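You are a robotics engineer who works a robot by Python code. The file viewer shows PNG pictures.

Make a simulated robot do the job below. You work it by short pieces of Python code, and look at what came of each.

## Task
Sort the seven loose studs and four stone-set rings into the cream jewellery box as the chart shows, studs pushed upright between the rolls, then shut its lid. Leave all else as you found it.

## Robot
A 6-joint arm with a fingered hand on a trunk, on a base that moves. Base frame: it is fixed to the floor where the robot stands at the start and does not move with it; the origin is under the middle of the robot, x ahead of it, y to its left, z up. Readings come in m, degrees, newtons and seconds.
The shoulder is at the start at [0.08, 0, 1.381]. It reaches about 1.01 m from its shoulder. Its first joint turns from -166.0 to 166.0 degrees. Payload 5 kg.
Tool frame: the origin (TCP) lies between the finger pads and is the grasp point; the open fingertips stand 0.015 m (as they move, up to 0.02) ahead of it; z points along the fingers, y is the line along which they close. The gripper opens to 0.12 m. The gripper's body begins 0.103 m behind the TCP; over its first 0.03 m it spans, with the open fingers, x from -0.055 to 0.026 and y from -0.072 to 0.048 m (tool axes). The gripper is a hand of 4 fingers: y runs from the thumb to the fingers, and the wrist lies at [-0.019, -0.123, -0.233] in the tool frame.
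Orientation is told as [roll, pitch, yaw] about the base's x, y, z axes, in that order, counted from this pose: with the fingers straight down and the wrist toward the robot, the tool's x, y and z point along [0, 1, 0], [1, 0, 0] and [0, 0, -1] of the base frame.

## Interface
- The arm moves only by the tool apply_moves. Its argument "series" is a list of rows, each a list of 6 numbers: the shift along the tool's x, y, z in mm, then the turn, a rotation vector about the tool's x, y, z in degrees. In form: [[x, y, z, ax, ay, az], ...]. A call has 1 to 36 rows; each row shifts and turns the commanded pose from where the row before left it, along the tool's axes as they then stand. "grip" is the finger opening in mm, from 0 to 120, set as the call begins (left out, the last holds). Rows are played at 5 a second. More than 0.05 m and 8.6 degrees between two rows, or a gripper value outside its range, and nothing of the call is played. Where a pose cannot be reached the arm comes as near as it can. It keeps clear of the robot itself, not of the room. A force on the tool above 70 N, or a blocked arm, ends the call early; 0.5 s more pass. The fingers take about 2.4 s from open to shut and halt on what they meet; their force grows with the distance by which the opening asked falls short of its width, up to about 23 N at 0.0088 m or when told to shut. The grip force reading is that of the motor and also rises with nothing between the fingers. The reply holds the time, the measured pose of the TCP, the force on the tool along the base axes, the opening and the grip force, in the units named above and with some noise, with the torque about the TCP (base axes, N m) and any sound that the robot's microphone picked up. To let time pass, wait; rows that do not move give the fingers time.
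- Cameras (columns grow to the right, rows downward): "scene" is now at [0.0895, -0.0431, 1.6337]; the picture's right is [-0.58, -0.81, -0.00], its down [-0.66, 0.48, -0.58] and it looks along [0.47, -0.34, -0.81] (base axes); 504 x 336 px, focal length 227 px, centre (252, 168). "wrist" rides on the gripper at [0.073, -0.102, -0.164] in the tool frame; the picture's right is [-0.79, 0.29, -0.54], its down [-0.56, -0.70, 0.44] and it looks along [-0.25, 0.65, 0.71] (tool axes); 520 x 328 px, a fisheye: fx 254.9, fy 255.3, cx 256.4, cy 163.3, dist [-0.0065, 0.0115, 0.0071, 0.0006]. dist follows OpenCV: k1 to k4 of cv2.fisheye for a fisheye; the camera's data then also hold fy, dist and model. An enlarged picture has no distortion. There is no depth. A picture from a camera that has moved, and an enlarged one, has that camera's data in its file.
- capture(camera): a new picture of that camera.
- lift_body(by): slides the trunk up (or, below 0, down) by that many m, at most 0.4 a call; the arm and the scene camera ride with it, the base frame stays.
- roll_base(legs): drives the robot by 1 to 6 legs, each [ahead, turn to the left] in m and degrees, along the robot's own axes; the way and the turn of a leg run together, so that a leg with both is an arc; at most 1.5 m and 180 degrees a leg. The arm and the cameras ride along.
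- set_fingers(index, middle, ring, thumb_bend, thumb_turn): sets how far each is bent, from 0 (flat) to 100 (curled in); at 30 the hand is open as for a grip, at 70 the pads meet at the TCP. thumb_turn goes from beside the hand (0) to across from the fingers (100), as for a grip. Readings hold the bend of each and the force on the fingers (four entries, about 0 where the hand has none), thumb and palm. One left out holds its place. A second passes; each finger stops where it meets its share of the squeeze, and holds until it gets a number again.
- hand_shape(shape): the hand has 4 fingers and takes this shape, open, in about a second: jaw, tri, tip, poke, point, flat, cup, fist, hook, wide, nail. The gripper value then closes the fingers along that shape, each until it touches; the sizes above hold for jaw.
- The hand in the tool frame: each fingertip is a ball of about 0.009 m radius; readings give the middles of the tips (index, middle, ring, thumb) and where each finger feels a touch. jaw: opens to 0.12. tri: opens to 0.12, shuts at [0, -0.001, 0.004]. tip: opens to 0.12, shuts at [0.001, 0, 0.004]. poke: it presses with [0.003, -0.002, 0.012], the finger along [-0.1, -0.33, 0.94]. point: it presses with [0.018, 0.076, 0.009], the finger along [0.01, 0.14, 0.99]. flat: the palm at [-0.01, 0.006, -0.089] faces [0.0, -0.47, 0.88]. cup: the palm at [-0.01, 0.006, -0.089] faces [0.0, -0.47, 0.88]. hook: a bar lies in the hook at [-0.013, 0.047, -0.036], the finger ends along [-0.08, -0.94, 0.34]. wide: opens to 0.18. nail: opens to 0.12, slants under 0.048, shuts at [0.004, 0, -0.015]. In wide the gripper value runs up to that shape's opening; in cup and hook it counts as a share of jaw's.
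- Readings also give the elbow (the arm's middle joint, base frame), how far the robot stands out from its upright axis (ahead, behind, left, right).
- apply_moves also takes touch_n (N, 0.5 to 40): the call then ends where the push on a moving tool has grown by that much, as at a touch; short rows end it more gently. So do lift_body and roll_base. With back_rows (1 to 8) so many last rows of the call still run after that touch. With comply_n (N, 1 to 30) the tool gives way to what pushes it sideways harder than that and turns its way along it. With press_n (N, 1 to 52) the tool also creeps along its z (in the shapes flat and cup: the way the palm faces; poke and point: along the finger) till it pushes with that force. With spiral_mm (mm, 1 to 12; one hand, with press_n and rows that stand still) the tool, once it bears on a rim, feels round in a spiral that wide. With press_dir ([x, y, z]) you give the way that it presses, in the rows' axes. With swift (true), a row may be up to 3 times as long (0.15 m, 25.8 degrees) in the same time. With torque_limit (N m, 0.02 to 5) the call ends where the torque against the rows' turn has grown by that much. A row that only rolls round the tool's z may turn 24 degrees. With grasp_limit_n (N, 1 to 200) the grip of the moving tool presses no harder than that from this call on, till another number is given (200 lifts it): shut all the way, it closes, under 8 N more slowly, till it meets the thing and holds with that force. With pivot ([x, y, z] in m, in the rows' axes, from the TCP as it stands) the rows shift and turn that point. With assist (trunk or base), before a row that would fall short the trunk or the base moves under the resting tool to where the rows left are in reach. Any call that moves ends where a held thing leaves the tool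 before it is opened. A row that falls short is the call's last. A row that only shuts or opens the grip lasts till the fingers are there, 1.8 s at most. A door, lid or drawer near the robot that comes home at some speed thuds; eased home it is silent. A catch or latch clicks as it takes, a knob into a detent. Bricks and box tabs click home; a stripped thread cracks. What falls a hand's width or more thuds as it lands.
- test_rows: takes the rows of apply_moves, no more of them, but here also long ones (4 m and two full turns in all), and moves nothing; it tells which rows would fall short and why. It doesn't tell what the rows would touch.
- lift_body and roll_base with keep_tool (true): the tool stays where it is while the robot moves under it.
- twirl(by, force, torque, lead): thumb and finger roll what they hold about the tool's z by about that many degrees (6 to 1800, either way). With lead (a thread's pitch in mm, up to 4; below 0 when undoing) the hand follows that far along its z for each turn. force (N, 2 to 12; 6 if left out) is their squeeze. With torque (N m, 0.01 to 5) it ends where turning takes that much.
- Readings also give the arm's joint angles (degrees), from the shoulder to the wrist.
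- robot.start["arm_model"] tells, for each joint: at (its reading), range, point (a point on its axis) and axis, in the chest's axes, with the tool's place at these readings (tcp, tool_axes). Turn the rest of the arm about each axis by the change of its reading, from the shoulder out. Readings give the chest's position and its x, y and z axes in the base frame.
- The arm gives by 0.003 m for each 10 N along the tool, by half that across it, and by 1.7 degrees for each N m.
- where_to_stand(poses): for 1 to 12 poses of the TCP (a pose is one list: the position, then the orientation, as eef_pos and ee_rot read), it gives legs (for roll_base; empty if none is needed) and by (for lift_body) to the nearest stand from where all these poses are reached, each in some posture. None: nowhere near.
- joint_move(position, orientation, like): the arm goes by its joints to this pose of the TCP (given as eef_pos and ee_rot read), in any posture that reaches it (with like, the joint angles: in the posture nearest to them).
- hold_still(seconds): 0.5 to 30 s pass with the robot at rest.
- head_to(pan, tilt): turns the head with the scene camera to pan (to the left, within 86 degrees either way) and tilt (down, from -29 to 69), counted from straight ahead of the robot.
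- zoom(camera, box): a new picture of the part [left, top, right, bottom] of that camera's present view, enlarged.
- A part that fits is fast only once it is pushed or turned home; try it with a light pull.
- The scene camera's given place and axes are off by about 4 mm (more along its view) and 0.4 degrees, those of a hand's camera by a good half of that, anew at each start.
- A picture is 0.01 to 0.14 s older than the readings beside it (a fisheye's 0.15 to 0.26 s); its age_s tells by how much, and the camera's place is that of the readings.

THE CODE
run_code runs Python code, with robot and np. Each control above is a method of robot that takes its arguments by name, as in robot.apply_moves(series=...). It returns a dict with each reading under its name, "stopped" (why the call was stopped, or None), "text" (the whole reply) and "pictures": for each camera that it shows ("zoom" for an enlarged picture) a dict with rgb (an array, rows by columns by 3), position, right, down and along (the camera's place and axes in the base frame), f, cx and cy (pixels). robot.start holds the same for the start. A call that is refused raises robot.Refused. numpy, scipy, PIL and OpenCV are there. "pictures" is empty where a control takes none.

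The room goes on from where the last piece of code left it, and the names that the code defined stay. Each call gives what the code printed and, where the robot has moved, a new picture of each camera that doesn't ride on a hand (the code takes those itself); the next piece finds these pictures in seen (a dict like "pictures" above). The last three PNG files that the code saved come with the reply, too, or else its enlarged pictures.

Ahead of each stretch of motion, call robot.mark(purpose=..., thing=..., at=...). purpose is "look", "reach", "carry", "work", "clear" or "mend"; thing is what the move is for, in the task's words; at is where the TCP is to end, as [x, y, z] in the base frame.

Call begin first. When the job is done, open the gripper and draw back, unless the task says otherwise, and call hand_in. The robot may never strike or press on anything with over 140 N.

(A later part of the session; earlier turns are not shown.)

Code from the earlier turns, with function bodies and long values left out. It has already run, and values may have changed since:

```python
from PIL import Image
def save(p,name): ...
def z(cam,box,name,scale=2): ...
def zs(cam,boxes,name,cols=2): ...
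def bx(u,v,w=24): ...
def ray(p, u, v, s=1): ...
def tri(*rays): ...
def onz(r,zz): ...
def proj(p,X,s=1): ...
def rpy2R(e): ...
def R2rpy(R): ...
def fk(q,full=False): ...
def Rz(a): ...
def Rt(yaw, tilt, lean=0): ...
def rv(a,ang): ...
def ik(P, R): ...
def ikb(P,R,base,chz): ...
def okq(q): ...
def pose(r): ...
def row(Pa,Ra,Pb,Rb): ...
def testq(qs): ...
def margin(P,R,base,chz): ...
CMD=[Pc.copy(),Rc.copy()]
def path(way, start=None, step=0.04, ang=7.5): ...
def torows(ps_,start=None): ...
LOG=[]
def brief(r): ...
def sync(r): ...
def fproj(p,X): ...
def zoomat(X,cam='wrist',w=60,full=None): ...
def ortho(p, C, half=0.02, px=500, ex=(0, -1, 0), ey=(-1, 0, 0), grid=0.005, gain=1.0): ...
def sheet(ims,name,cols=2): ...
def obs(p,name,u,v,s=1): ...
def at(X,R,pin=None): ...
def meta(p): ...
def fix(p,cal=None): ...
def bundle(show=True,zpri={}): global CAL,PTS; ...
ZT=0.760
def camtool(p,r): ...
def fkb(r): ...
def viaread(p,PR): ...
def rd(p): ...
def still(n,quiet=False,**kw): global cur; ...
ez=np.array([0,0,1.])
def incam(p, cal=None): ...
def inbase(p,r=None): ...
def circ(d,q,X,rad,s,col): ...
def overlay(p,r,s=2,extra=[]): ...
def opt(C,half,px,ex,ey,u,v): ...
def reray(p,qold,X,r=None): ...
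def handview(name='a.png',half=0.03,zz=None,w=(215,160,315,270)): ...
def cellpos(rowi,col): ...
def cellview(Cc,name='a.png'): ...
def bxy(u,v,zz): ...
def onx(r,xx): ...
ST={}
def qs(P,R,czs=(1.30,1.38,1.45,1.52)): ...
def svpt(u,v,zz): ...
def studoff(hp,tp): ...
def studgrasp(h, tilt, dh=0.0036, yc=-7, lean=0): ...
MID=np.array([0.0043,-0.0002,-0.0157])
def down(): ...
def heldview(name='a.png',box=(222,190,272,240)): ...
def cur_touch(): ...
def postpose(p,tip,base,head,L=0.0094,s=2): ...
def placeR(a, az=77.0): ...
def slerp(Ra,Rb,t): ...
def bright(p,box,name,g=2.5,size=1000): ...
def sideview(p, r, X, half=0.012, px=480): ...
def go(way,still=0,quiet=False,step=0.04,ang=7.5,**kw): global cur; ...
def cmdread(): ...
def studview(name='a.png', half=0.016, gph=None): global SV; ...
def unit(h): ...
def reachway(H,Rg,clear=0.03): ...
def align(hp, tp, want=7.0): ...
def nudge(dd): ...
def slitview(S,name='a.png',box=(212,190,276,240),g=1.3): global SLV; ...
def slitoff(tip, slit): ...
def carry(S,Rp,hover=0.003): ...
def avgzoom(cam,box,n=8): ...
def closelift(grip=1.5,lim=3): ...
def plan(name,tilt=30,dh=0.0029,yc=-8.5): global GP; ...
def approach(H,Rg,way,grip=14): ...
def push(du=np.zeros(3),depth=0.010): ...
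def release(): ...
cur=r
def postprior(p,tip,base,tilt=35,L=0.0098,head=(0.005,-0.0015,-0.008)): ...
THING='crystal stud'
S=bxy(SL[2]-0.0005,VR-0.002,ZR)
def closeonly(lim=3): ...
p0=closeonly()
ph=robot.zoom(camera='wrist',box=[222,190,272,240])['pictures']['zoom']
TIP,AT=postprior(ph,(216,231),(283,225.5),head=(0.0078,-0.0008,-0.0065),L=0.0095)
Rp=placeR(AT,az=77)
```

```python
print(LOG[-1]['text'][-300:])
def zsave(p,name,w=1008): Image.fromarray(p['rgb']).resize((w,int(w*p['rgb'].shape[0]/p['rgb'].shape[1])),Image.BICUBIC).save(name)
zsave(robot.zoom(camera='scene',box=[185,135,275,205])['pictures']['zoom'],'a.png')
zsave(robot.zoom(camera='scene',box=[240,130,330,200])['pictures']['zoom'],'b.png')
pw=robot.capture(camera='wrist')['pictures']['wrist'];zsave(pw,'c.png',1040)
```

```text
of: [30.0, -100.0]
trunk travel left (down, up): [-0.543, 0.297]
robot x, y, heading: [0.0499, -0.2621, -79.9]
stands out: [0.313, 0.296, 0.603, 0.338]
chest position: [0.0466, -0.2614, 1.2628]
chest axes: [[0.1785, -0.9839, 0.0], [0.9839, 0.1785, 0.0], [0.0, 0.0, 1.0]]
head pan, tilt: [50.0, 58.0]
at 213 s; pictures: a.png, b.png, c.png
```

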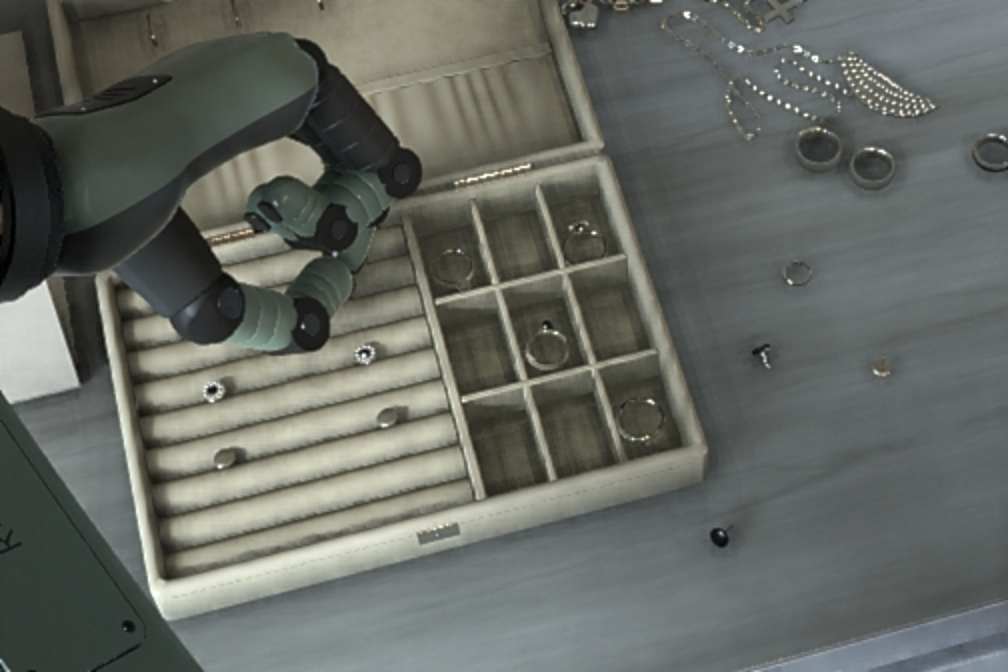

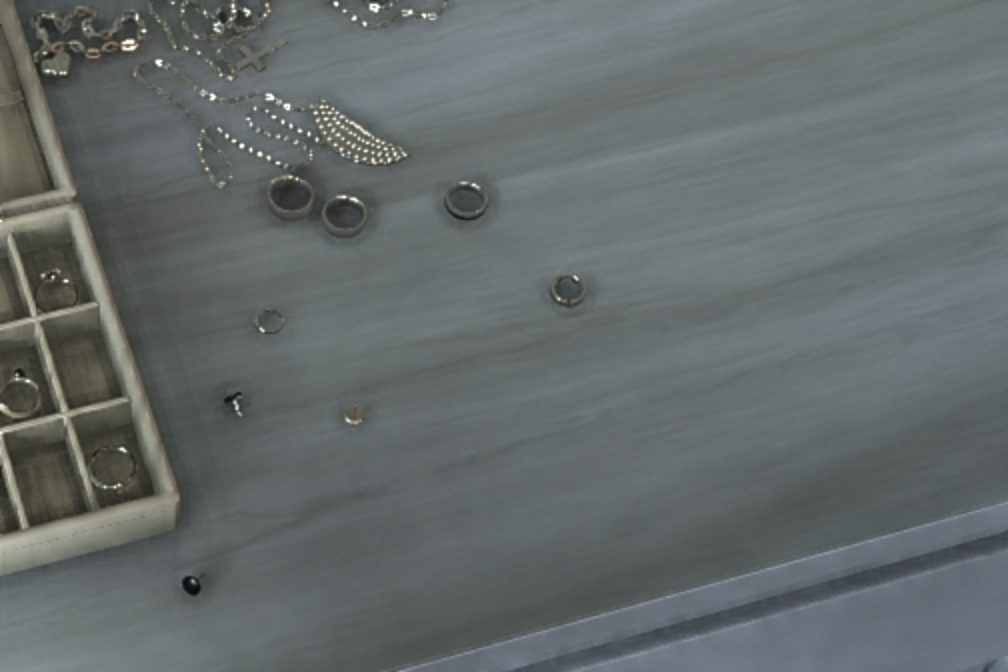

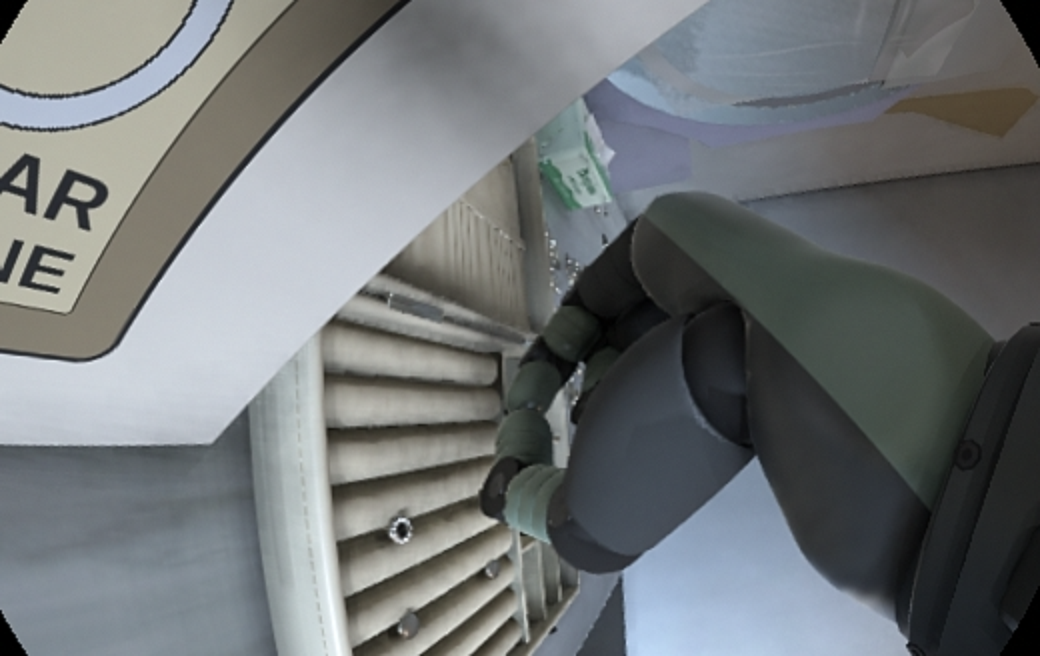

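```python
sc=avgzoom('scene',[262,168,280,180],4);sc['rgb']=np.clip(sc['rgb']*1.5,0,255).astype('u1');zsave(sc,'a.png')
print(meta(sc))
```

```text
noise 1.1312801530680563
{'position': array([ 0.113 , -0.3251,  1.5124]), 'right': array([-0.4965, -0.8681,  0.    ]), 'down': array([-0.736 ,  0.4209, -0.5302]), 'along': array([ 0.4602, -0.2632, -0.8479]), 'f': 3629.5, 'cx': -52.0, 'cy': 72.0, 'age_s': 0.018}
at 213 s; pictures: a.png
```

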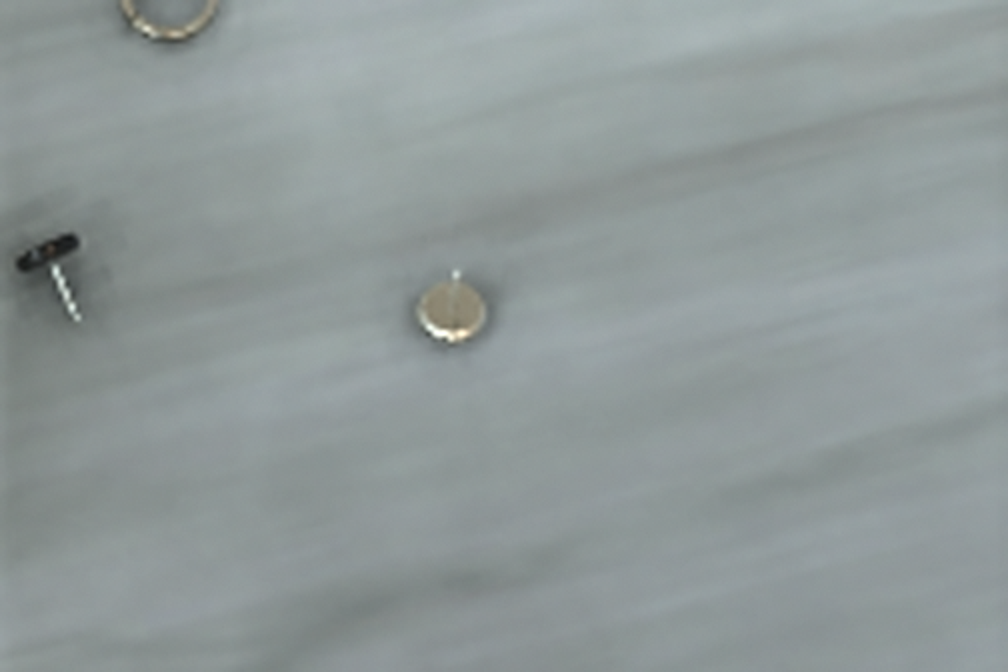

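```python
A=onz(ray(sc,452,309,2),0.764);B=onz(ray(sc,48,252,2),0.7643);Tp=onz(ray(sc,456,273,2),0.772);print(A,B,Tp)
CR_=ST['blackB'][0]+(A-B)+[0.0005,0,0];print(CR_)
PP=np.array([0.0043,-0.001,-0.0157])
for Y in (-40,-50,-60):
    print(Y,qs(*at([CR_[0],CR_[1],0.7725],Rt(Y,28),PP),czs=(1.263,)),qs(*at([CR_[0],CR_[1],0.772],Rt(Y,-50),PP),czs=(1.263,)),qs(*at([CR_[0],CR_[1],0.772],Rt(Y,-55),PP),czs=(1.263,)))
```

```text
[ 0.4658 -0.6037  0.764 ] [ 0.4966 -0.5656  0.7643] [ 0.4661 -0.6038  0.772 ]
[ 0.4745 -0.6065  0.7637]
-40 [[-30, 1, 112, 29, -78, 3]] [[-70, 7, 101, -56, -87, 4]] [[-71, 7, 98, -61, -88, 4]]
-50 [[-33, -3, 116, 21, -73, 14]] [[-70, 11, 95, -59, -95, 11]] [[-71, 12, 91, -63, -95, 10]]
-60 [[-37, -5, 118, 11, -69, 28]] [[-70, 16, 88, -61, -102, 17]] [[-71, 17, 84, -64, -103, 16]]
at 213 s; pictures: none, as the robot has not moved
```

```python
Rg=Rt(-50,28);GP=PP.copy()
Hh=np.array([CR_[0],CR_[1],ZT+0.0135])
robot.mark(purpose='mend',thing='crystal stud',at=list(at(Hh,Rg,GP)[0]))
way=reachway(Hh,Rg)[:3]+[at(Hh,Rg,GP)+(0.009,)]
t=robot.test_rows(series=torows(path(way)))['text'];print(t)
if t.startswith('every'):
    r=go(way,grip=16,still=2)
    p=studview()
```

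```text
every row is in reach
fingertips at the last pose, as now bent (base frame): [[0.481, -0.611, 0.774], [0.445, -0.626, 0.808], [0.425, -0.639, 0.806], [0.467, -0.6, 0.774]]
t 216.2 pos [0.4775, -0.6039, 0.7571] rot [28.1, -0.1, -49.9] F [0.4, 0.3, -0.2] open 0.0159 gf 0.2 ff [0.0, 0.0, 0.0, 0.1, 0.0, 0.0] stop None
  tips [0.005, 0.0173, -0.0155] [0.004, -0.0183, -0.016] q [-33.1, -2.7, 0.0, 115.9, 21.0, -72.8, 14.0] chz 1.2628
   ['mean force: [-0.3, -0.23, -0.15]', "joints allow a turn about the tool's z of: [70.0, -120.0]"]
grip point height 13.3 (cmd 13.3, read 13.0)
at 216 s; pictures: scene, a.png
```

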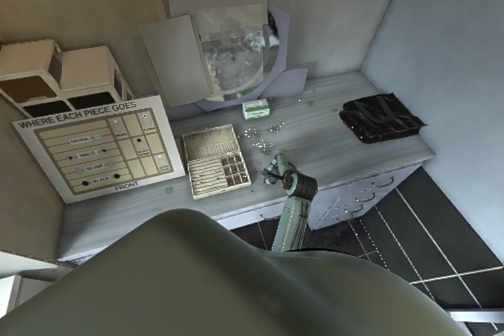

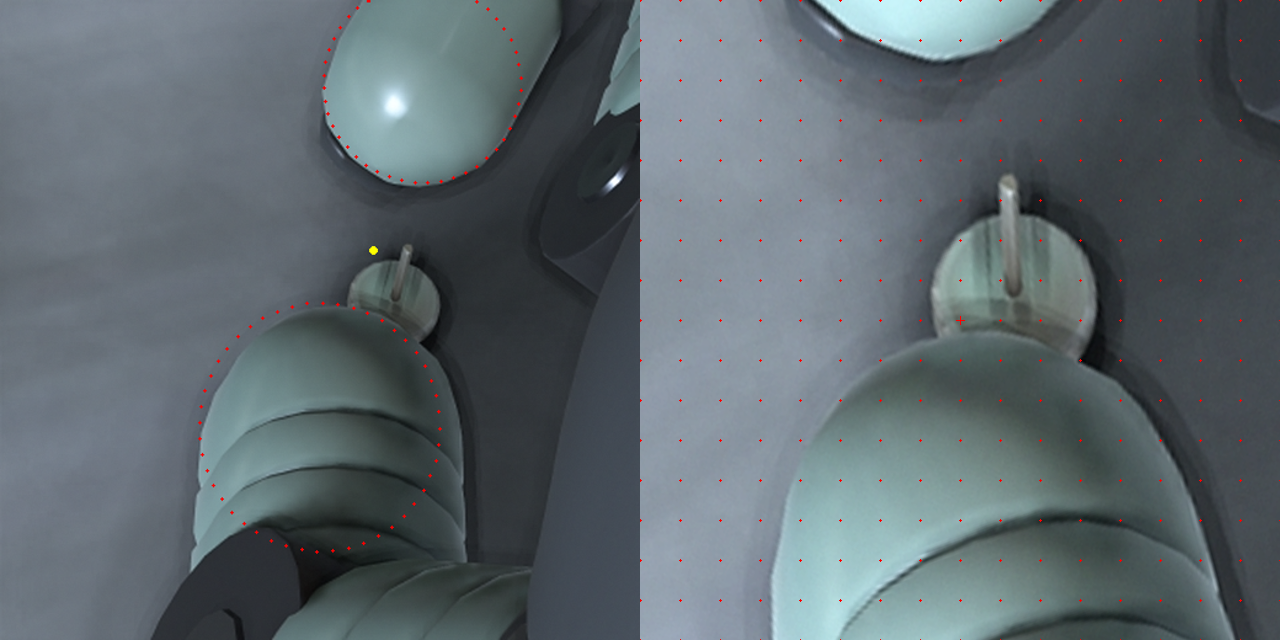

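```python
dd=-0.0027*SV['ex']+0.0010*SV['ey']-0.0003*ez
r=go([(CMD[0]+dd,CMD[1])],quiet=True)
p=studview('b.png')
r=still(3,grip=0,grasp_limit_n=3)
p=studview()
```

```text
grip point height 13.8 (cmd 13.8, read 15.1)
t 218.4 pos [0.4769, -0.6062, 0.7593] rot [28.1, -0.2, -49.9] F [0.7, -0.3, -0.6] open 0.0 gf 3.2 ff [0.0, 0.0, 0.1, 0.0, 0.0, 0.0] stop None
  tips [0.0064, 0.0049, -0.0153] [0.0026, -0.0089, -0.016] q [-32.8, -2.6, 0.0, 115.8, 21.2, -72.8, 13.8] chz 1.2628
   ['mean force: [-0.09, -0.06, -0.08]', "joints allow a turn about the tool's z of: [70.0, -110.0]"]
grip point height 13.8 (cmd 13.8, read 15.2)
at 218 s; pictures: scene, b.png, a.png
```

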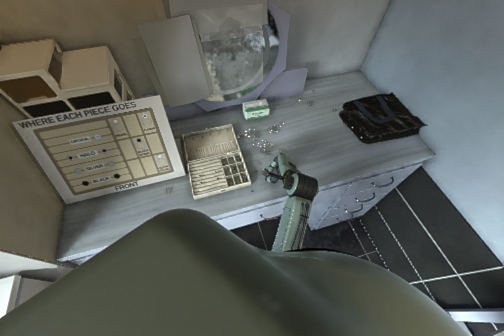

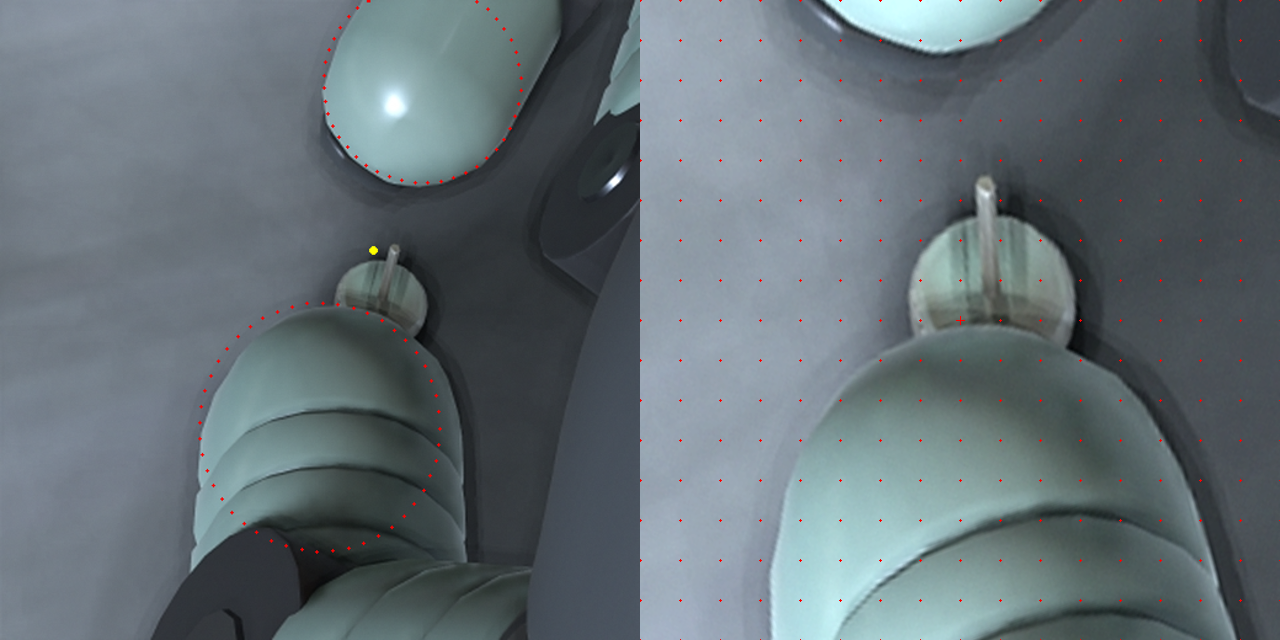

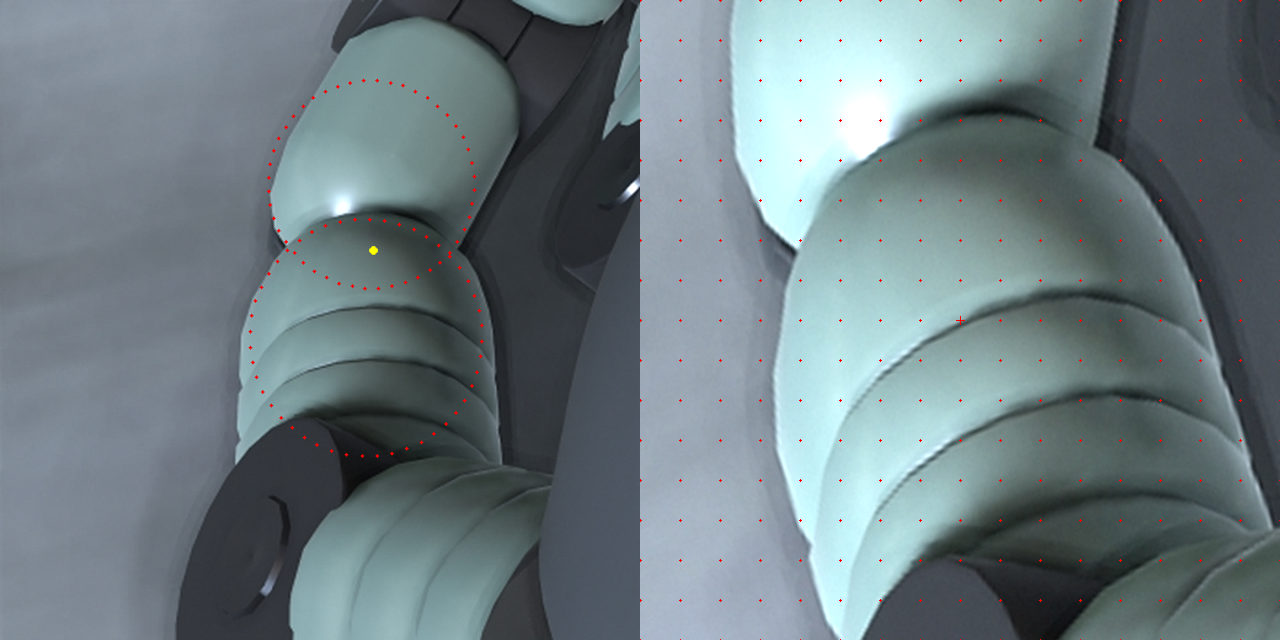

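```python
zsave(zoomat([0.467,-0.604,0.765],'scene',18),'b.png')
r=still(2,grip=16)
p=studview()
```

```text
t 219.6 pos [0.4769, -0.6062, 0.7593] rot [28.1, -0.2, -49.9] F [-0.3, 0.3, 0.2] open 0.0169 gf 0.0 ff [0.1, 0.0, 0.0, 0.1, 0.1, 0.1] stop None
  tips [0.0037, 0.0183, -0.0145] [0.0032, -0.0174, -0.0173] q [-32.8, -2.6, 0.0, 115.8, 21.2, -72.8, 13.8] chz 1.2628
   ['mean force: [-0.01, 0.18, 0.12]', "joints allow a turn about the tool's z of: [70.0, -110.0]"]
grip point height 13.8 (cmd 13.8, read 15.2)
at 220 s; pictures: scene, b.png, a.png
```

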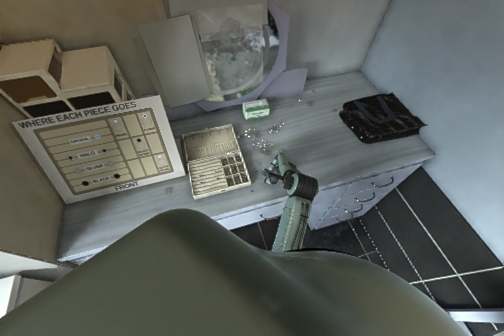

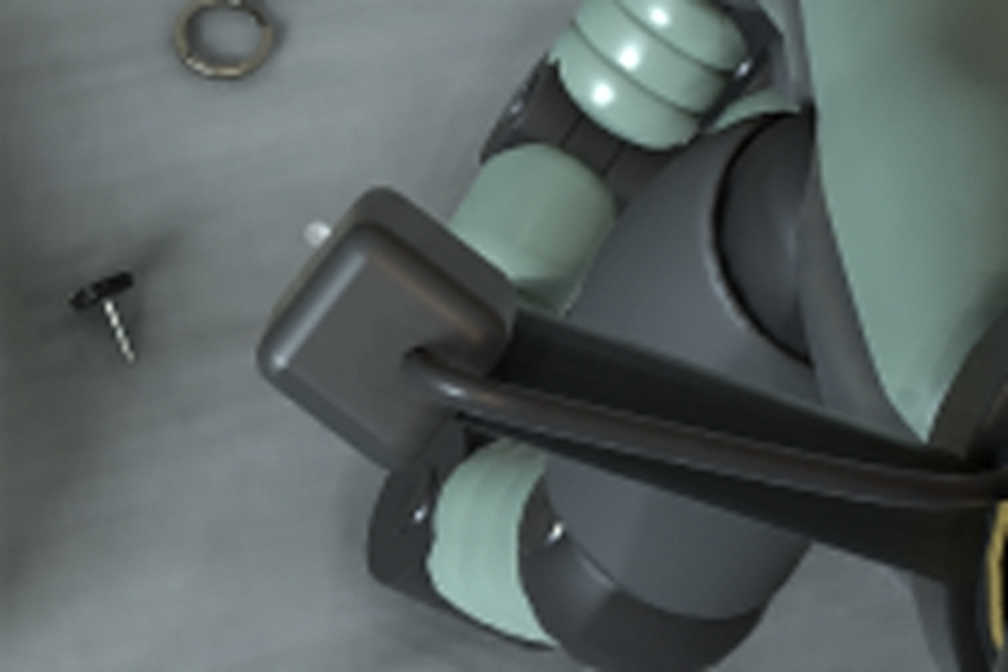

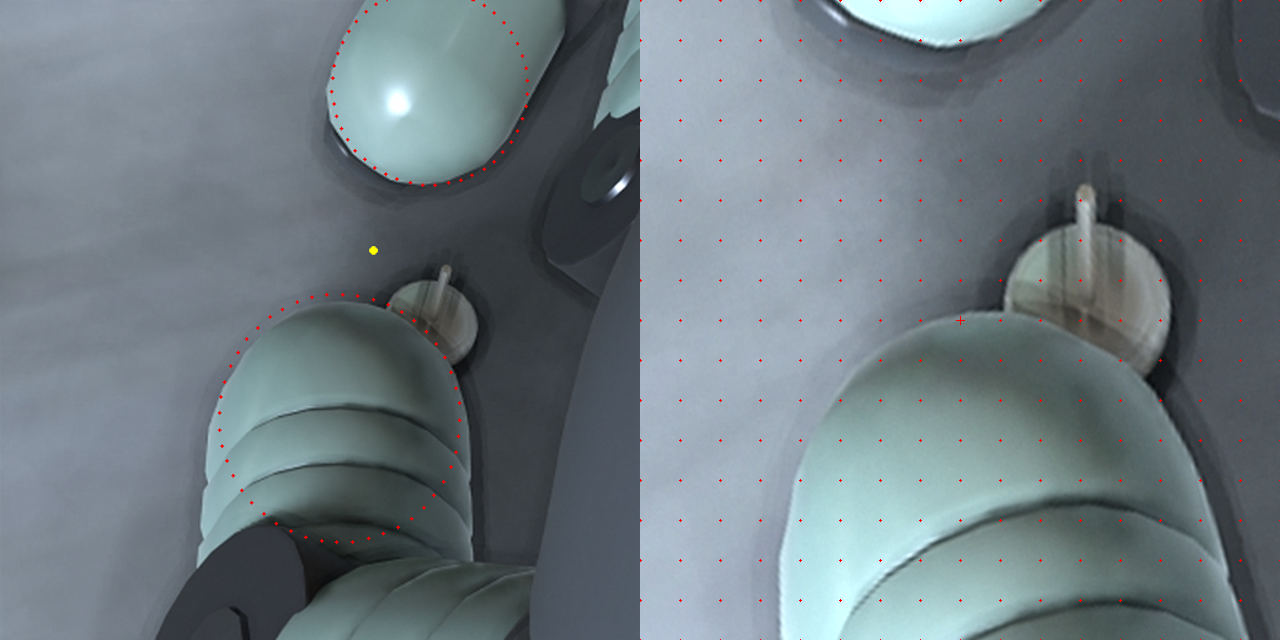

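```python
import inspect
print(cur['text'])
print('MID',MID,'GP',GP,'CMD',CMD)
pz=robot.zoom(camera='scene',box=[150,110,330,260])['pictures']['zoom']
Image.fromarray(pz['rgb']).save('b.png')
studview('a.png')
```

```text
clock: 219.6
eef_pos: [0.4769, -0.6062, 0.7593]
ee_rot: [28.1, -0.2, -49.9]
ft_force: [-0.3, 0.3, 0.2]
mean force: [-0.01, 0.18, 0.12]
wrist_torque: [-0.05, 0.03, 0.01]
opening: 0.0169
finger_force: 0.0
shape: nail
bend: [73.0, 93.0, 95.0, 48.0, 100.0]
finger forces: [0.1, 0.0, 0.0, 0.1, 0.1, 0.1]
fingertips: [[0.0037, 0.0183, -0.0145], [-0.012, -0.004, -0.0557], [-0.0332, -0.0087, -0.065], [0.0032, -0.0174, -0.0173]]
joint angles: [-32.8, -2.6, 0.0, 115.8, 21.2, -72.8, 13.8]
elbow: [0.0745, -0.3524, 0.8521]
joints allow a turn about the tool's z of: [70.0, -110.0]
trunk travel left (down, up): [-0.543, 0.297]
robot x, y, heading: [0.0499, -0.2621, -79.9]
stands out: [0.501, 0.296, 0.389, 0.338]
chest position: [0.0466, -0.2614, 1.2628]
chest axes: [[0.1785, -0.9839, 0.0], [0.9839, 0.1785, -0.0001], [0.0001, 0.0, 1.0]]
head pan, tilt: [50.0, 58.0]
MID [ 0.0043 -0.0002 -0.0157] GP [ 0.0043 -0.001  -0.0157] CMD [array([ 0.4765, -0.6068,  0.7579]), array([[ 0.6748,  0.6436,  0.3611],
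       [ 0.5686, -0.7653,  0.3016],
       [ 0.4705,  0.0018, -0.8824]])]
grip point height 13.8 (cmd 13.8, read 15.2)
at 220 s; pictures: b.png, a.png
```

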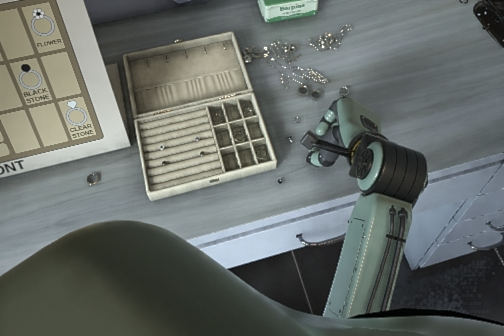

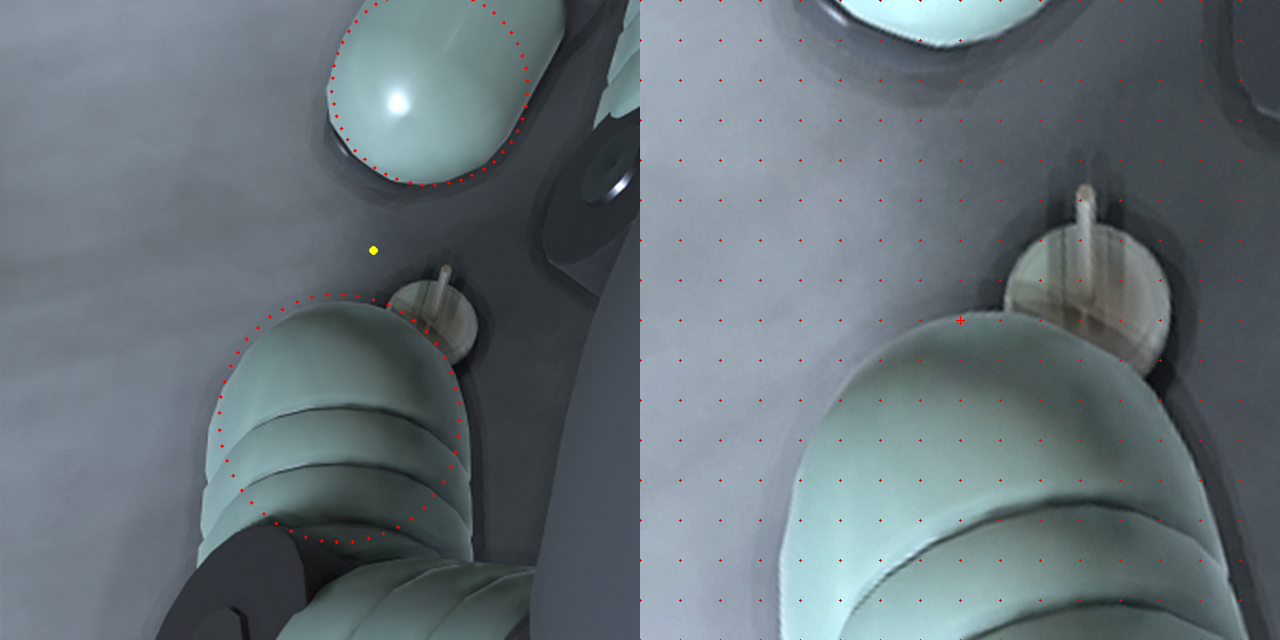

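```python
HB=svpt(1088,303,ZT+0.0043);print('crystal',HB)
# post top
q=inbase(SV['p'],SV['r']);X=opt(SV['Cn'],SV['half'],640,-SV['ex'],-SV['ey'],1087-640,185);o,d=ray(q,*proj(q,X))
t=((HB-o)[:2]@d[:2])/(d[:2]@d[:2]);print('top',o+t*d-[HB[0],HB[1],ZT])
p=avgzoom('wrist',[240,165,290,215],6)
I=np.array(cur['fingertips'][0])
im=overlay(dict(p,rgb=np.clip(p['rgb']*1.5,0,255).astype('u1')),cur,2,extra=[I+[0.0055,-0.0068,0.0095],I+[0,-0.0068,0.0095],I+[-0.0055,-0.0068,0.0095]])
im.save('a.png')
for yaw in (-50,-70,-80,-90,-100):
    R=Rt(yaw,0);P=at([HB[0],HB[1],ZT+0.01],R,I+[0,-0.0068,0.0095])[0]
    print(yaw,qs(P,R,(1.263,)))
for h in (70,80,90,100,110,130):
    Rg,G,hv=studgrasp(h,30,dh=0.0029,yc=-8.5);print(h,qs(at(HB+0.006*hv,Rg,G)[0],Rg,(1.263,)))
```

```text
crystal [ 0.4687 -0.6131  0.7643]
top [-0.     -0.      0.0137]
noise 1.3473346790867295
-50 [[-48, 1, 120, -11, -85, 16]]
-70 [[-55, 3, 118, -25, -92, 38]]
-80 [[-58, 5, 115, -31, -97, 48]]
-90 [[-60, 8, 112, -35, -102, 57]]
-100 [[-61, 11, 108, -39, -108, 66]]
70 [[-26, 5, 106, 38, -84, -10]]
80 [[-25, 9, 101, 43, -90, -18]]
90 [[-25, 13, 96, 46, -96, -26]]
100 [[-25, 17, 90, 47, -101, -34]]
110 [[-26, 21, 83, 48, -106, -41]]
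130 [[-29, 30, 70, 46, -115, -57]]
at 220 s; pictures: a.png
```

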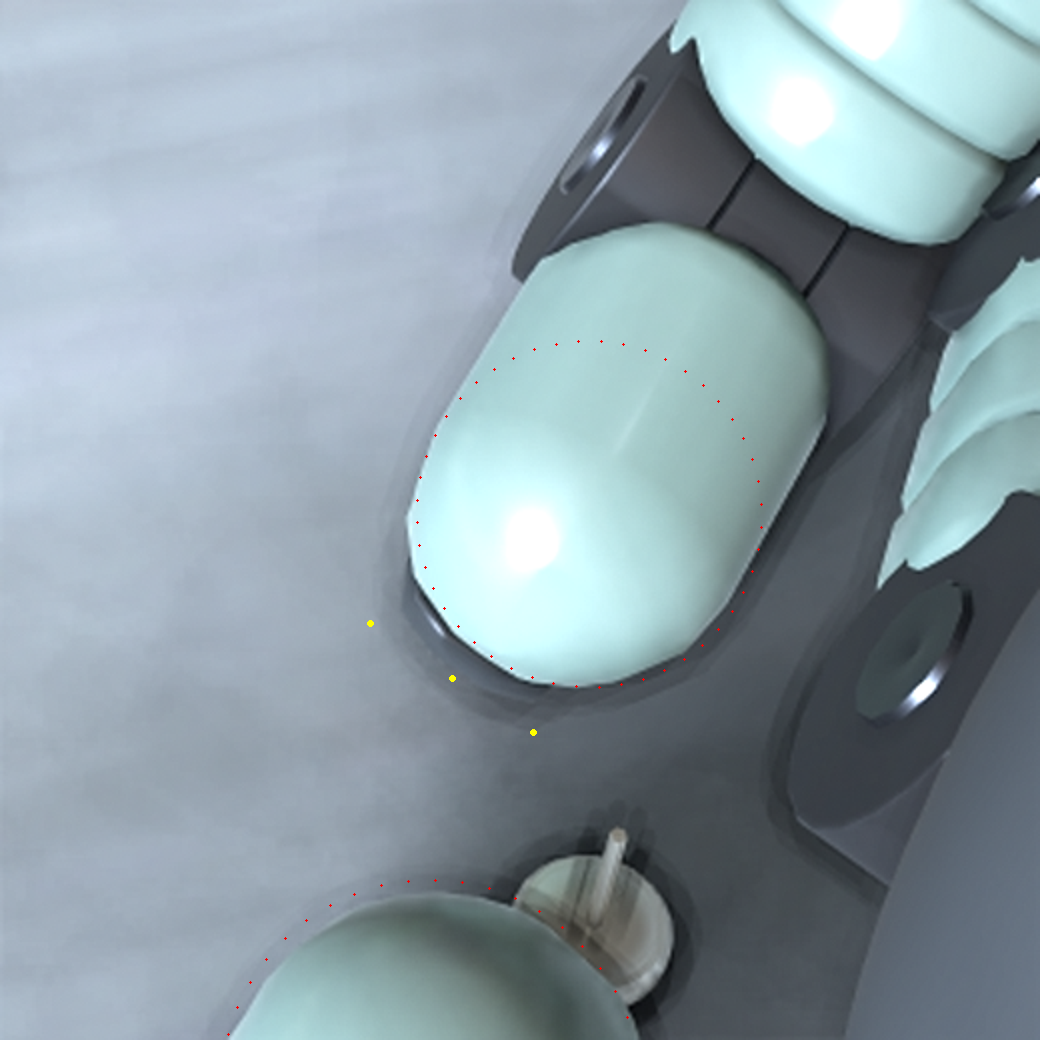

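```python
for r in LOG:
    t=r.get('touch')
    if t:
        I=np.array(r['fingertips'][0]);T=np.array(r['fingertips'][3])
        s=''
        if isinstance(t[0],(list,tuple)): s+=' idx %s |%.1f|'%(np.round((np.array(t[0])-I)*1000,1),np.linalg.norm(np.array(t[0])-I)*1000)
        if isinstance(t[-1],(list,tuple)): s+=' th %s |%.1f|'%(np.round((np.array(t[-1])-T)*1000,1),np.linalg.norm(np.array(t[-1])-T)*1000)
        if s: print('%.0f'%r['clock'],'op %.1f'%(r['opening']*1000),'t %.0f'%r['ee_rot'][0],s)
```

```text
29 op 32.0 t 0  idx [ 3.1 -4.9 10.1] |11.6|
32 op 9.2 t 0  idx [-1.3 -6.4  8.3] |10.6| th [-2.7  5.5  9.3] |11.1|
35 op 8.6 t -0  idx [-3.2 -6.4  7.6] |10.4| th [-1.8  6.7 10.1] |12.3|
36 op 8.6 t -0  idx [-2.7 -5.8  7.8] |10.1| th [-2.5  6.8  9.7] |12.1|
41 op 27.5 t -0  idx [ 4.3 -5.8 10.5] |12.7|
43 op 13.3 t -0  idx [ 0.2 -6.1  8.7] |10.6| th [-0.7  6.8  9.5] |11.7|
45 op 12.8 t 0  idx [-1.6 -7.   7.9] |10.7| th [-1.5  5.9 10.4] |12.1|
54 op 27.6 t 0  th [ 0.3 -1.   8.8] |8.9|
55 op 28.5 t 0  th [-0.5 -0.6 10.6] |10.6|
57 op 11.8 t 0  idx [ 0.1 -5.7  6.1] |8.3| th [0.4 3.2 9.9] |10.4|
60 op 10.1 t -0  idx [-1.  -6.4  7.3] |9.8| th [ 1.2  7.4 10.5] |12.9|
60 op 10.2 t -0  idx [-1.  -6.2  6.7] |9.2| th [ 0.7  6.9 10.5] |12.6|
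68 op 27.4 t -0  idx [ 3.4 -4.7  9.8] |11.4| th [-0.2 -1.5  8.7] |8.8|
69 op 10.0 t -0  idx [ 0.2 -6.2  5.8] |8.5| th [0.8 6.7 5.4] |8.6|
74 op 8.4 t 0  idx [-1.7 -7.7  6.8] |10.4| th [-0.4  5.4 10.1] |11.5|
84 op 21.1 t 30  th [-6.  -2.9  9. ] |11.2|
87 op 10.7 t 30  th [-4.9  0.2  9.4] |10.6|
89 op 2.0 t 30  idx [ 0.5 -6.6  5.3] |8.5| th [1.5 6.4 7.7] |10.1|
90 op 1.0 t 30  idx [-0.7 -7.3  6.5] |9.8| th [2.2 6.4 9.2] |11.4|
93 op 1.3 t -35  idx [-0.3 -6.2  7.5] |9.7| th [-0.2  5.6 11.2] |12.5|
94 op 1.3 t -35  idx [ 0.1 -7.6  7.1] |10.4| th [ 0.6  5.4 10.7] |12.0|
96 op 1.4 t -35  idx [ 1.  -5.5  6.4] |8.5| th [-0.2  5.6 10.3] |11.7|
97 op 1.5 t -35  idx [ 4.3 -6.1  8. ] |10.9| th [ 0.1  5.2 10.2] |11.4|
108 op 20.4 t 30  th [-5.8 -2.7 10.6] |12.4|
108 op 20.4 t 30  th [-6.4 -2.5 10.2] |12.3|
110 op 5.8 t 30  th [-7.3 -2.5 10. ] |12.6|
113 op 9.4 t 30  th [-6.4 -1.  10.5] |12.3|
114 op 9.8 t 30  th [-7.3 -2.8  9.9] |12.6|
116 op 0.5 t 30  idx [-0.9 -6.8  4.7] |8.3| th [1.5 7.  7.6] |10.4|
117 op 0.4 t 30  idx [-2.7 -6.   5.5] |8.6| th [0.9 5.4 8.2] |9.9|
120 op 0.0 t -36  idx [-1.6 -6.6  3.3] |7.6| th [-1.   6.3  9. ] |11.0|
123 op 0.0 t 15  idx [ 0.  -6.5  3.4] |7.3| th [0.1 5.3 9.8] |11.1|
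124 op 0.0 t 15  idx [ 0.3 -7.2  2.7] |7.7| th [-1.   5.5 11.2] |12.5|
131 op 14.1 t 30  th [-5.5 -0.2  9.7] |11.2|
132 op 14.0 t 30  th [-5.7 -0.3 10.1] |11.6|
133 op 14.0 t 30  th [-5.4  1.8  9.4] |11.0|
138 op 10.4 t 30  th [-4.5  3.2  9.3] |10.8|
138 op 10.4 t 30  th [-4.6  4.  10.7] |12.3|
140 op 1.0 t 30  idx [-0.6 -5.5  6.3] |8.4| th [1.8 7.3 8.3] |11.2|
141 op 0.4 t 30  idx [-0.4 -6.1  6.5] |8.9| th [2.6 8.  7.1] |11.0|
144 op 0.3 t -34  idx [ 0.4 -6.5  7.9] |10.2| th [2.3 7.9 7.5] |11.1|
145 op 0.3 t -34  idx [-0.6 -6.7  7.5] |10.1| th [2.2 8.8 7.8] |12.0|
147 op 0.9 t -34  idx [-0.3 -5.8  8.1] |10.0| th [1.  3.8 8.2] |9.1|
148 op 9.7 t -34  th [  4.8 -29.   -0.9] |29.4|
155 op 14.4 t 30  th [-4.5  2.3 10.3] |11.5|
156 op 2.7 t 30  idx [ 0.5 -6.5  6.9] |9.5| th [1.3 4.1 8.7] |9.7|
157 op 2.3 t 30  idx [ 0.8 -5.8  7. ] |9.1| th [2.4 5.8 8.7] |10.7|
162 op 2.3 t -42  idx [ 0.4 -6.3  6.6] |9.1| th [3.3 8.  9.2] |12.6|
163 op 2.0 t -42  idx [ 0.2 -6.3  8.1] |10.3| th [1.7 6.9 8.7] |11.2|
165 op 1.9 t -42  idx [ 0.3 -6.2  7.9] |10.0| th [2.1 7.4 8.7] |11.6|
166 op 8.7 t -42  th [  4.9 -27.5  -0.2] |27.9|
178 op 14.9 t 30  th [-5.5  6.6  9.4] |12.7|
179 op 1.6 t 30  idx [ 0.  -6.9  6.8] |9.7| th [ 0.6  5.9 10.2] |11.8|
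180 op 1.6 t 30  idx [-0.7 -7.2  7.2] |10.2| th [ 1.5  5.3 10.1] |11.5|
184 op 1.5 t -35  idx [-0.8 -6.3  6.3] |8.9| th [ 1.1  5.3 10.8] |12.1|
186 op 1.5 t -35  idx [ 0.2 -7.3  7.6] |10.5| th [ 0.6  6.7 10.7] |12.6|
193 op 14.5 t 30  th [-6.2  2.4  9.5] |11.6|
194 op 15.0 t 30  th [-5.7  4.2  9.4] |11.8|
194 op 15.3 t 30  th [-6.4  3.7  9.6] |12.1|
196 op 1.6 t 30  idx [-1.3 -6.1  4.4] |7.6| th [-1.4  7.1  5.5] |9.1|
197 op 1.0 t 30  idx [-2.7 -6.5  7.4] |10.2| th [-2.6  6.9  5.6] |9.3|
200 op 1.1 t 15  idx [-3.9 -6.1  6.8] |9.9| th [-1.9  8.7  6.3] |10.9|
202 op 1.3 t 15  idx [-3.3 -7.3  5.8] |9.9| th [-1.6  6.7  7.2] |10.0|
207 op 14.4 t 30  th [-5.1  0.9 10.2] |11.4|
208 op 0.3 t 30  idx [ 2.5 -5.7  7.7] |9.9| th [-0.1  2.8 10.8] |11.2|
210 op 0.3 t 30  idx [ 2.  -5.3  8. ] |9.8| th [4.4 7.1 9.3] |12.5|
at 220 s; pictures: none, as the robot has not moved
```

```python
THING='crystal stud'
for r in LOG:
    if r.get('shape')=='nail' and 0.008<r['opening']<0.0108 and max(r['finger forces'])<0.6: print(r['opening'],r['fingertips'][0],r['fingertips'][3])
NE=np.array([0.004,0.0148-0.0063,-0.0145+0.0093])
Rk=Rt(-80,0);hk=unit(100);H0=np.array([HB[0],HB[1],ZT])
G0=CMD[0]+CMD[1]@NE
way=[(CMD[0]+0.014*ez,slerp(CMD[1],Rk,0.1)),at(H0-0.005*hk+0.022*ez,slerp(CMD[1],Rk,0.9),NE),at(H0-0.0045*hk+0.011*ez,Rk,NE)+(0.006,)]
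print(robot.test_rows(series=torows(path(way)))['text'])
robot.mark(purpose='mend',thing='crystal stud (tip it onto its side)',at=list(way[-1][0]))
r=go(way,grip=11,still=2)
GP=NE.copy();studview()
```

```text
0.0099 [0.005, 0.0149, -0.015] [0.0028, -0.0163, -0.0167]
0.0098 [0.0048, 0.0144, -0.014] [0.0031, -0.015, -0.0175]
0.0105 [0.0053, 0.0146, -0.014] [0.0035, -0.016, -0.0167]
0.0104 [0.005, 0.0148, -0.0143] [0.0028, -0.015, -0.0168]
0.01 [0.0042, 0.0146, -0.0151] [0.0025, -0.0151, -0.0153]
0.01 [0.0042, 0.0146, -0.0151] [0.0025, -0.0151, -0.0153]
every row is in reach
fingertips at the last pose, as now bent (base frame): [[0.471, -0.627, 0.78], [0.452, -0.608, 0.821], [0.43, -0.607, 0.83], [0.464, -0.592, 0.782]]
t 221.9 pos [0.4646, -0.6105, 0.7661] rot [-0.1, 0.0, -80.1] F [-0.1, -0.2, -0.5] open 0.0112 gf 0.1 ff [0.1, 0.2, 0.0, 0.0, 0.1, 0.0] stop None
  tips [0.0052, 0.015, -0.0147] [0.0026, -0.0144, -0.016] q [-56.9, 5.8, 0.0, 114.3, -30.6, -96.9, 46.9] chz 1.2628
   ['mean force: [-0.35, -0.34, 0.47]', "joints allow a turn about the tool's z of: [30.0, -130.0]"]
grip point height 11.1 (cmd 11.1, read 11.3)
at 222 s; pictures: scene, a.png
```

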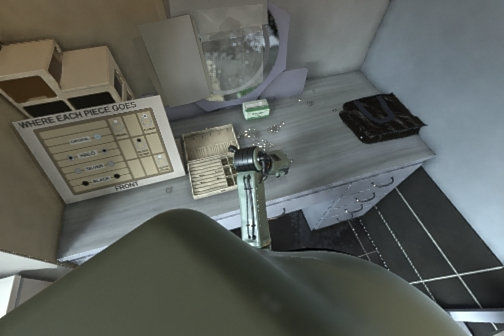

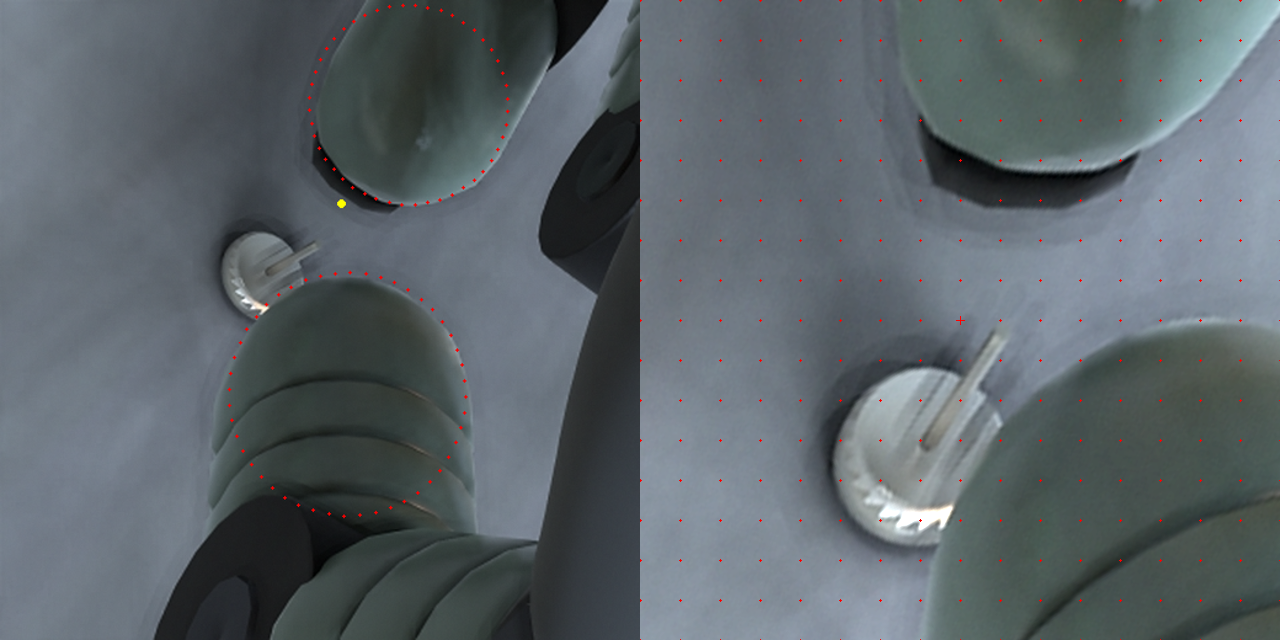

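```python
Hs=svpt(930,443,ZT+0.0043);Hs[2]=ZT;print(Hs-H0)
Hs=Hs-0.001*SV['ex']
way=[at(Hs+x*1e-3*hk+z*1e-3*ez,Rk,NE) for x,z in [(-1,11.0),(3.5,12),(7,11.6),(10,10.3),(12.5,9.0),(15,8.4),(17,8.2)]]
robot.mark(purpose='mend',thing='crystal stud (tip it onto its side)',at=list(way[-1][0]))
r=go(way,touch_n=2,still=1)
p=robot.zoom(camera='wrist',box=[200,150,300,250])['pictures']['zoom'];overlay(p,cur,2,extra=[NE]).save('a.png')
```

```text
[0.0014 0.0016 0.    ]
t 223.6 pos [0.46, -0.5882, 0.7627] rot [-0.1, 0.0, -80.0] F [-0.3, -0.4, 0.5] open 0.0112 gf 0.2 ff [0.1, 0.0, 0.0, 0.1, 0.0, 0.0] stop None
  tips [0.0052, 0.015, -0.0147] [0.0026, -0.0144, -0.016] q [-59.8, 4.0, 0.0, 115.9, -31.8, -97.9, 49.3] chz 1.2628
   ["joints allow a turn about the tool's z of: [30.0, -130.0]"]
at 224 s; pictures: scene, a.png
```

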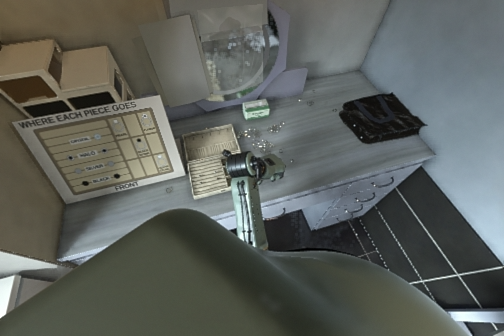

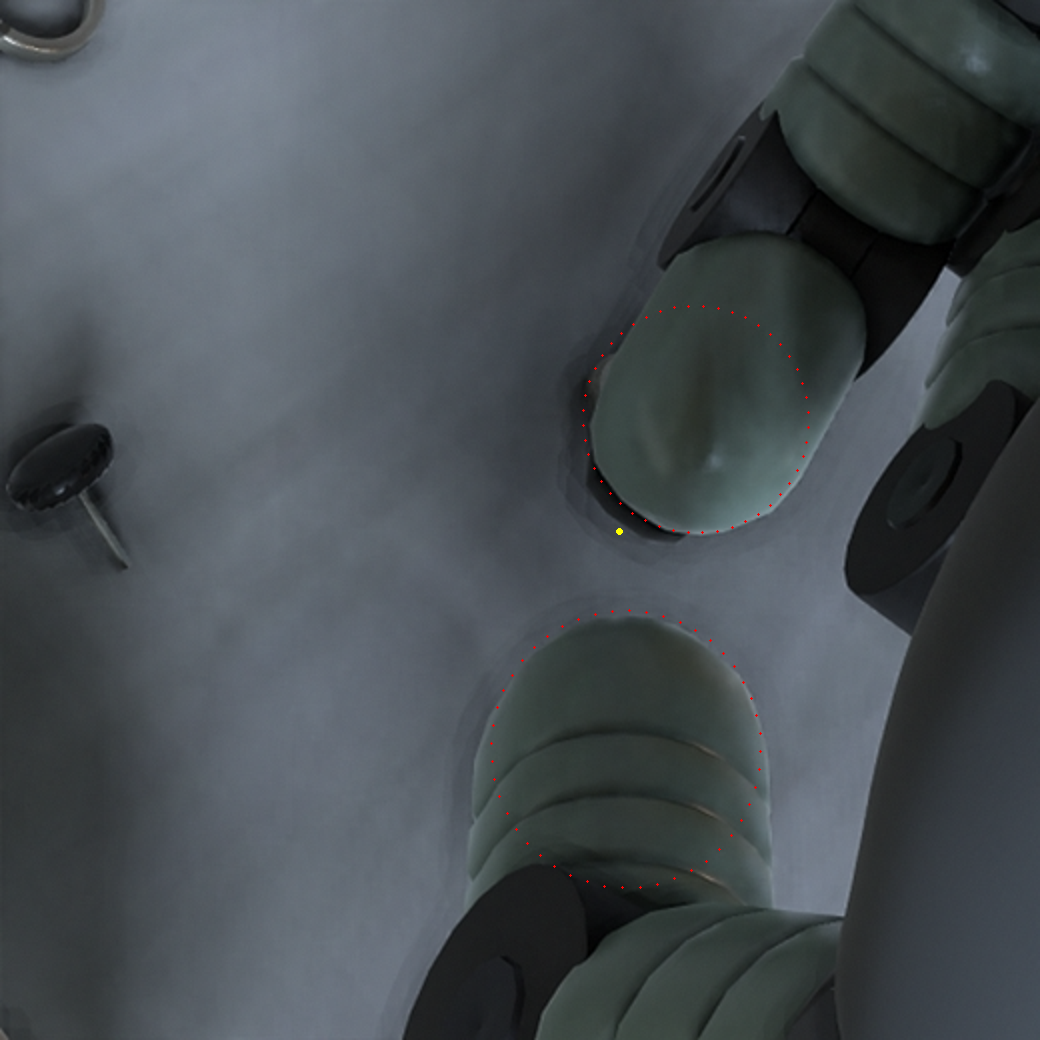

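```python
Rg,GP,hv=studgrasp(100,20,dh=0.0029,yc=-8.5)
Hn=Hs+0.006*hk
Rm_=slerp(CMD[1],Rg,0.55)
way=[(CMD[0]+0.010*ez,CMD[1],0.006),at(Hn+0.028*ez-0.004*hk,Rm_,GP)]
robot.mark(purpose='reach',thing=THING,at=list(at(Hn+0.0043*ez,Rg,GP)[0]))
r=go(way,grip=14,still=1)
p=zoomat(Hn+0.004*ez,w=50)
ey_=CMD[1][:,1].copy();ey_[2]=0;ey_/=np.linalg.norm(ey_)
sheet([Image.fromarray(p['rgb']).resize((640,640),Image.BICUBIC),ortho(p,Hn+0.0043*ez,0.016,640,ex=(0,-1,0),ey=(-1,0,0),gain=1.4,grid=0.002)],'a.png');pq=p
```

```text
t 225.9 pos [0.4665, -0.6114, 0.7783] rot [11.4, 3.6, -35.1] F [0.9, 0.4, 0.0] open 0.0135 gf 0.1 ff [0.0, 0.0, 0.1, 0.0, 0.0, 0.0] stop None
  tips [0.0058, 0.0163, -0.015] [0.0035, -0.0169, -0.0161] q [-36.6, 5.2, 0.0, 116.9, 13.4, -89.6, -0.1] chz 1.2628
   ["joints allow a turn about the tool's z of: [70.0, -80.0]"]
at 226 s; pictures: scene, a.png
```

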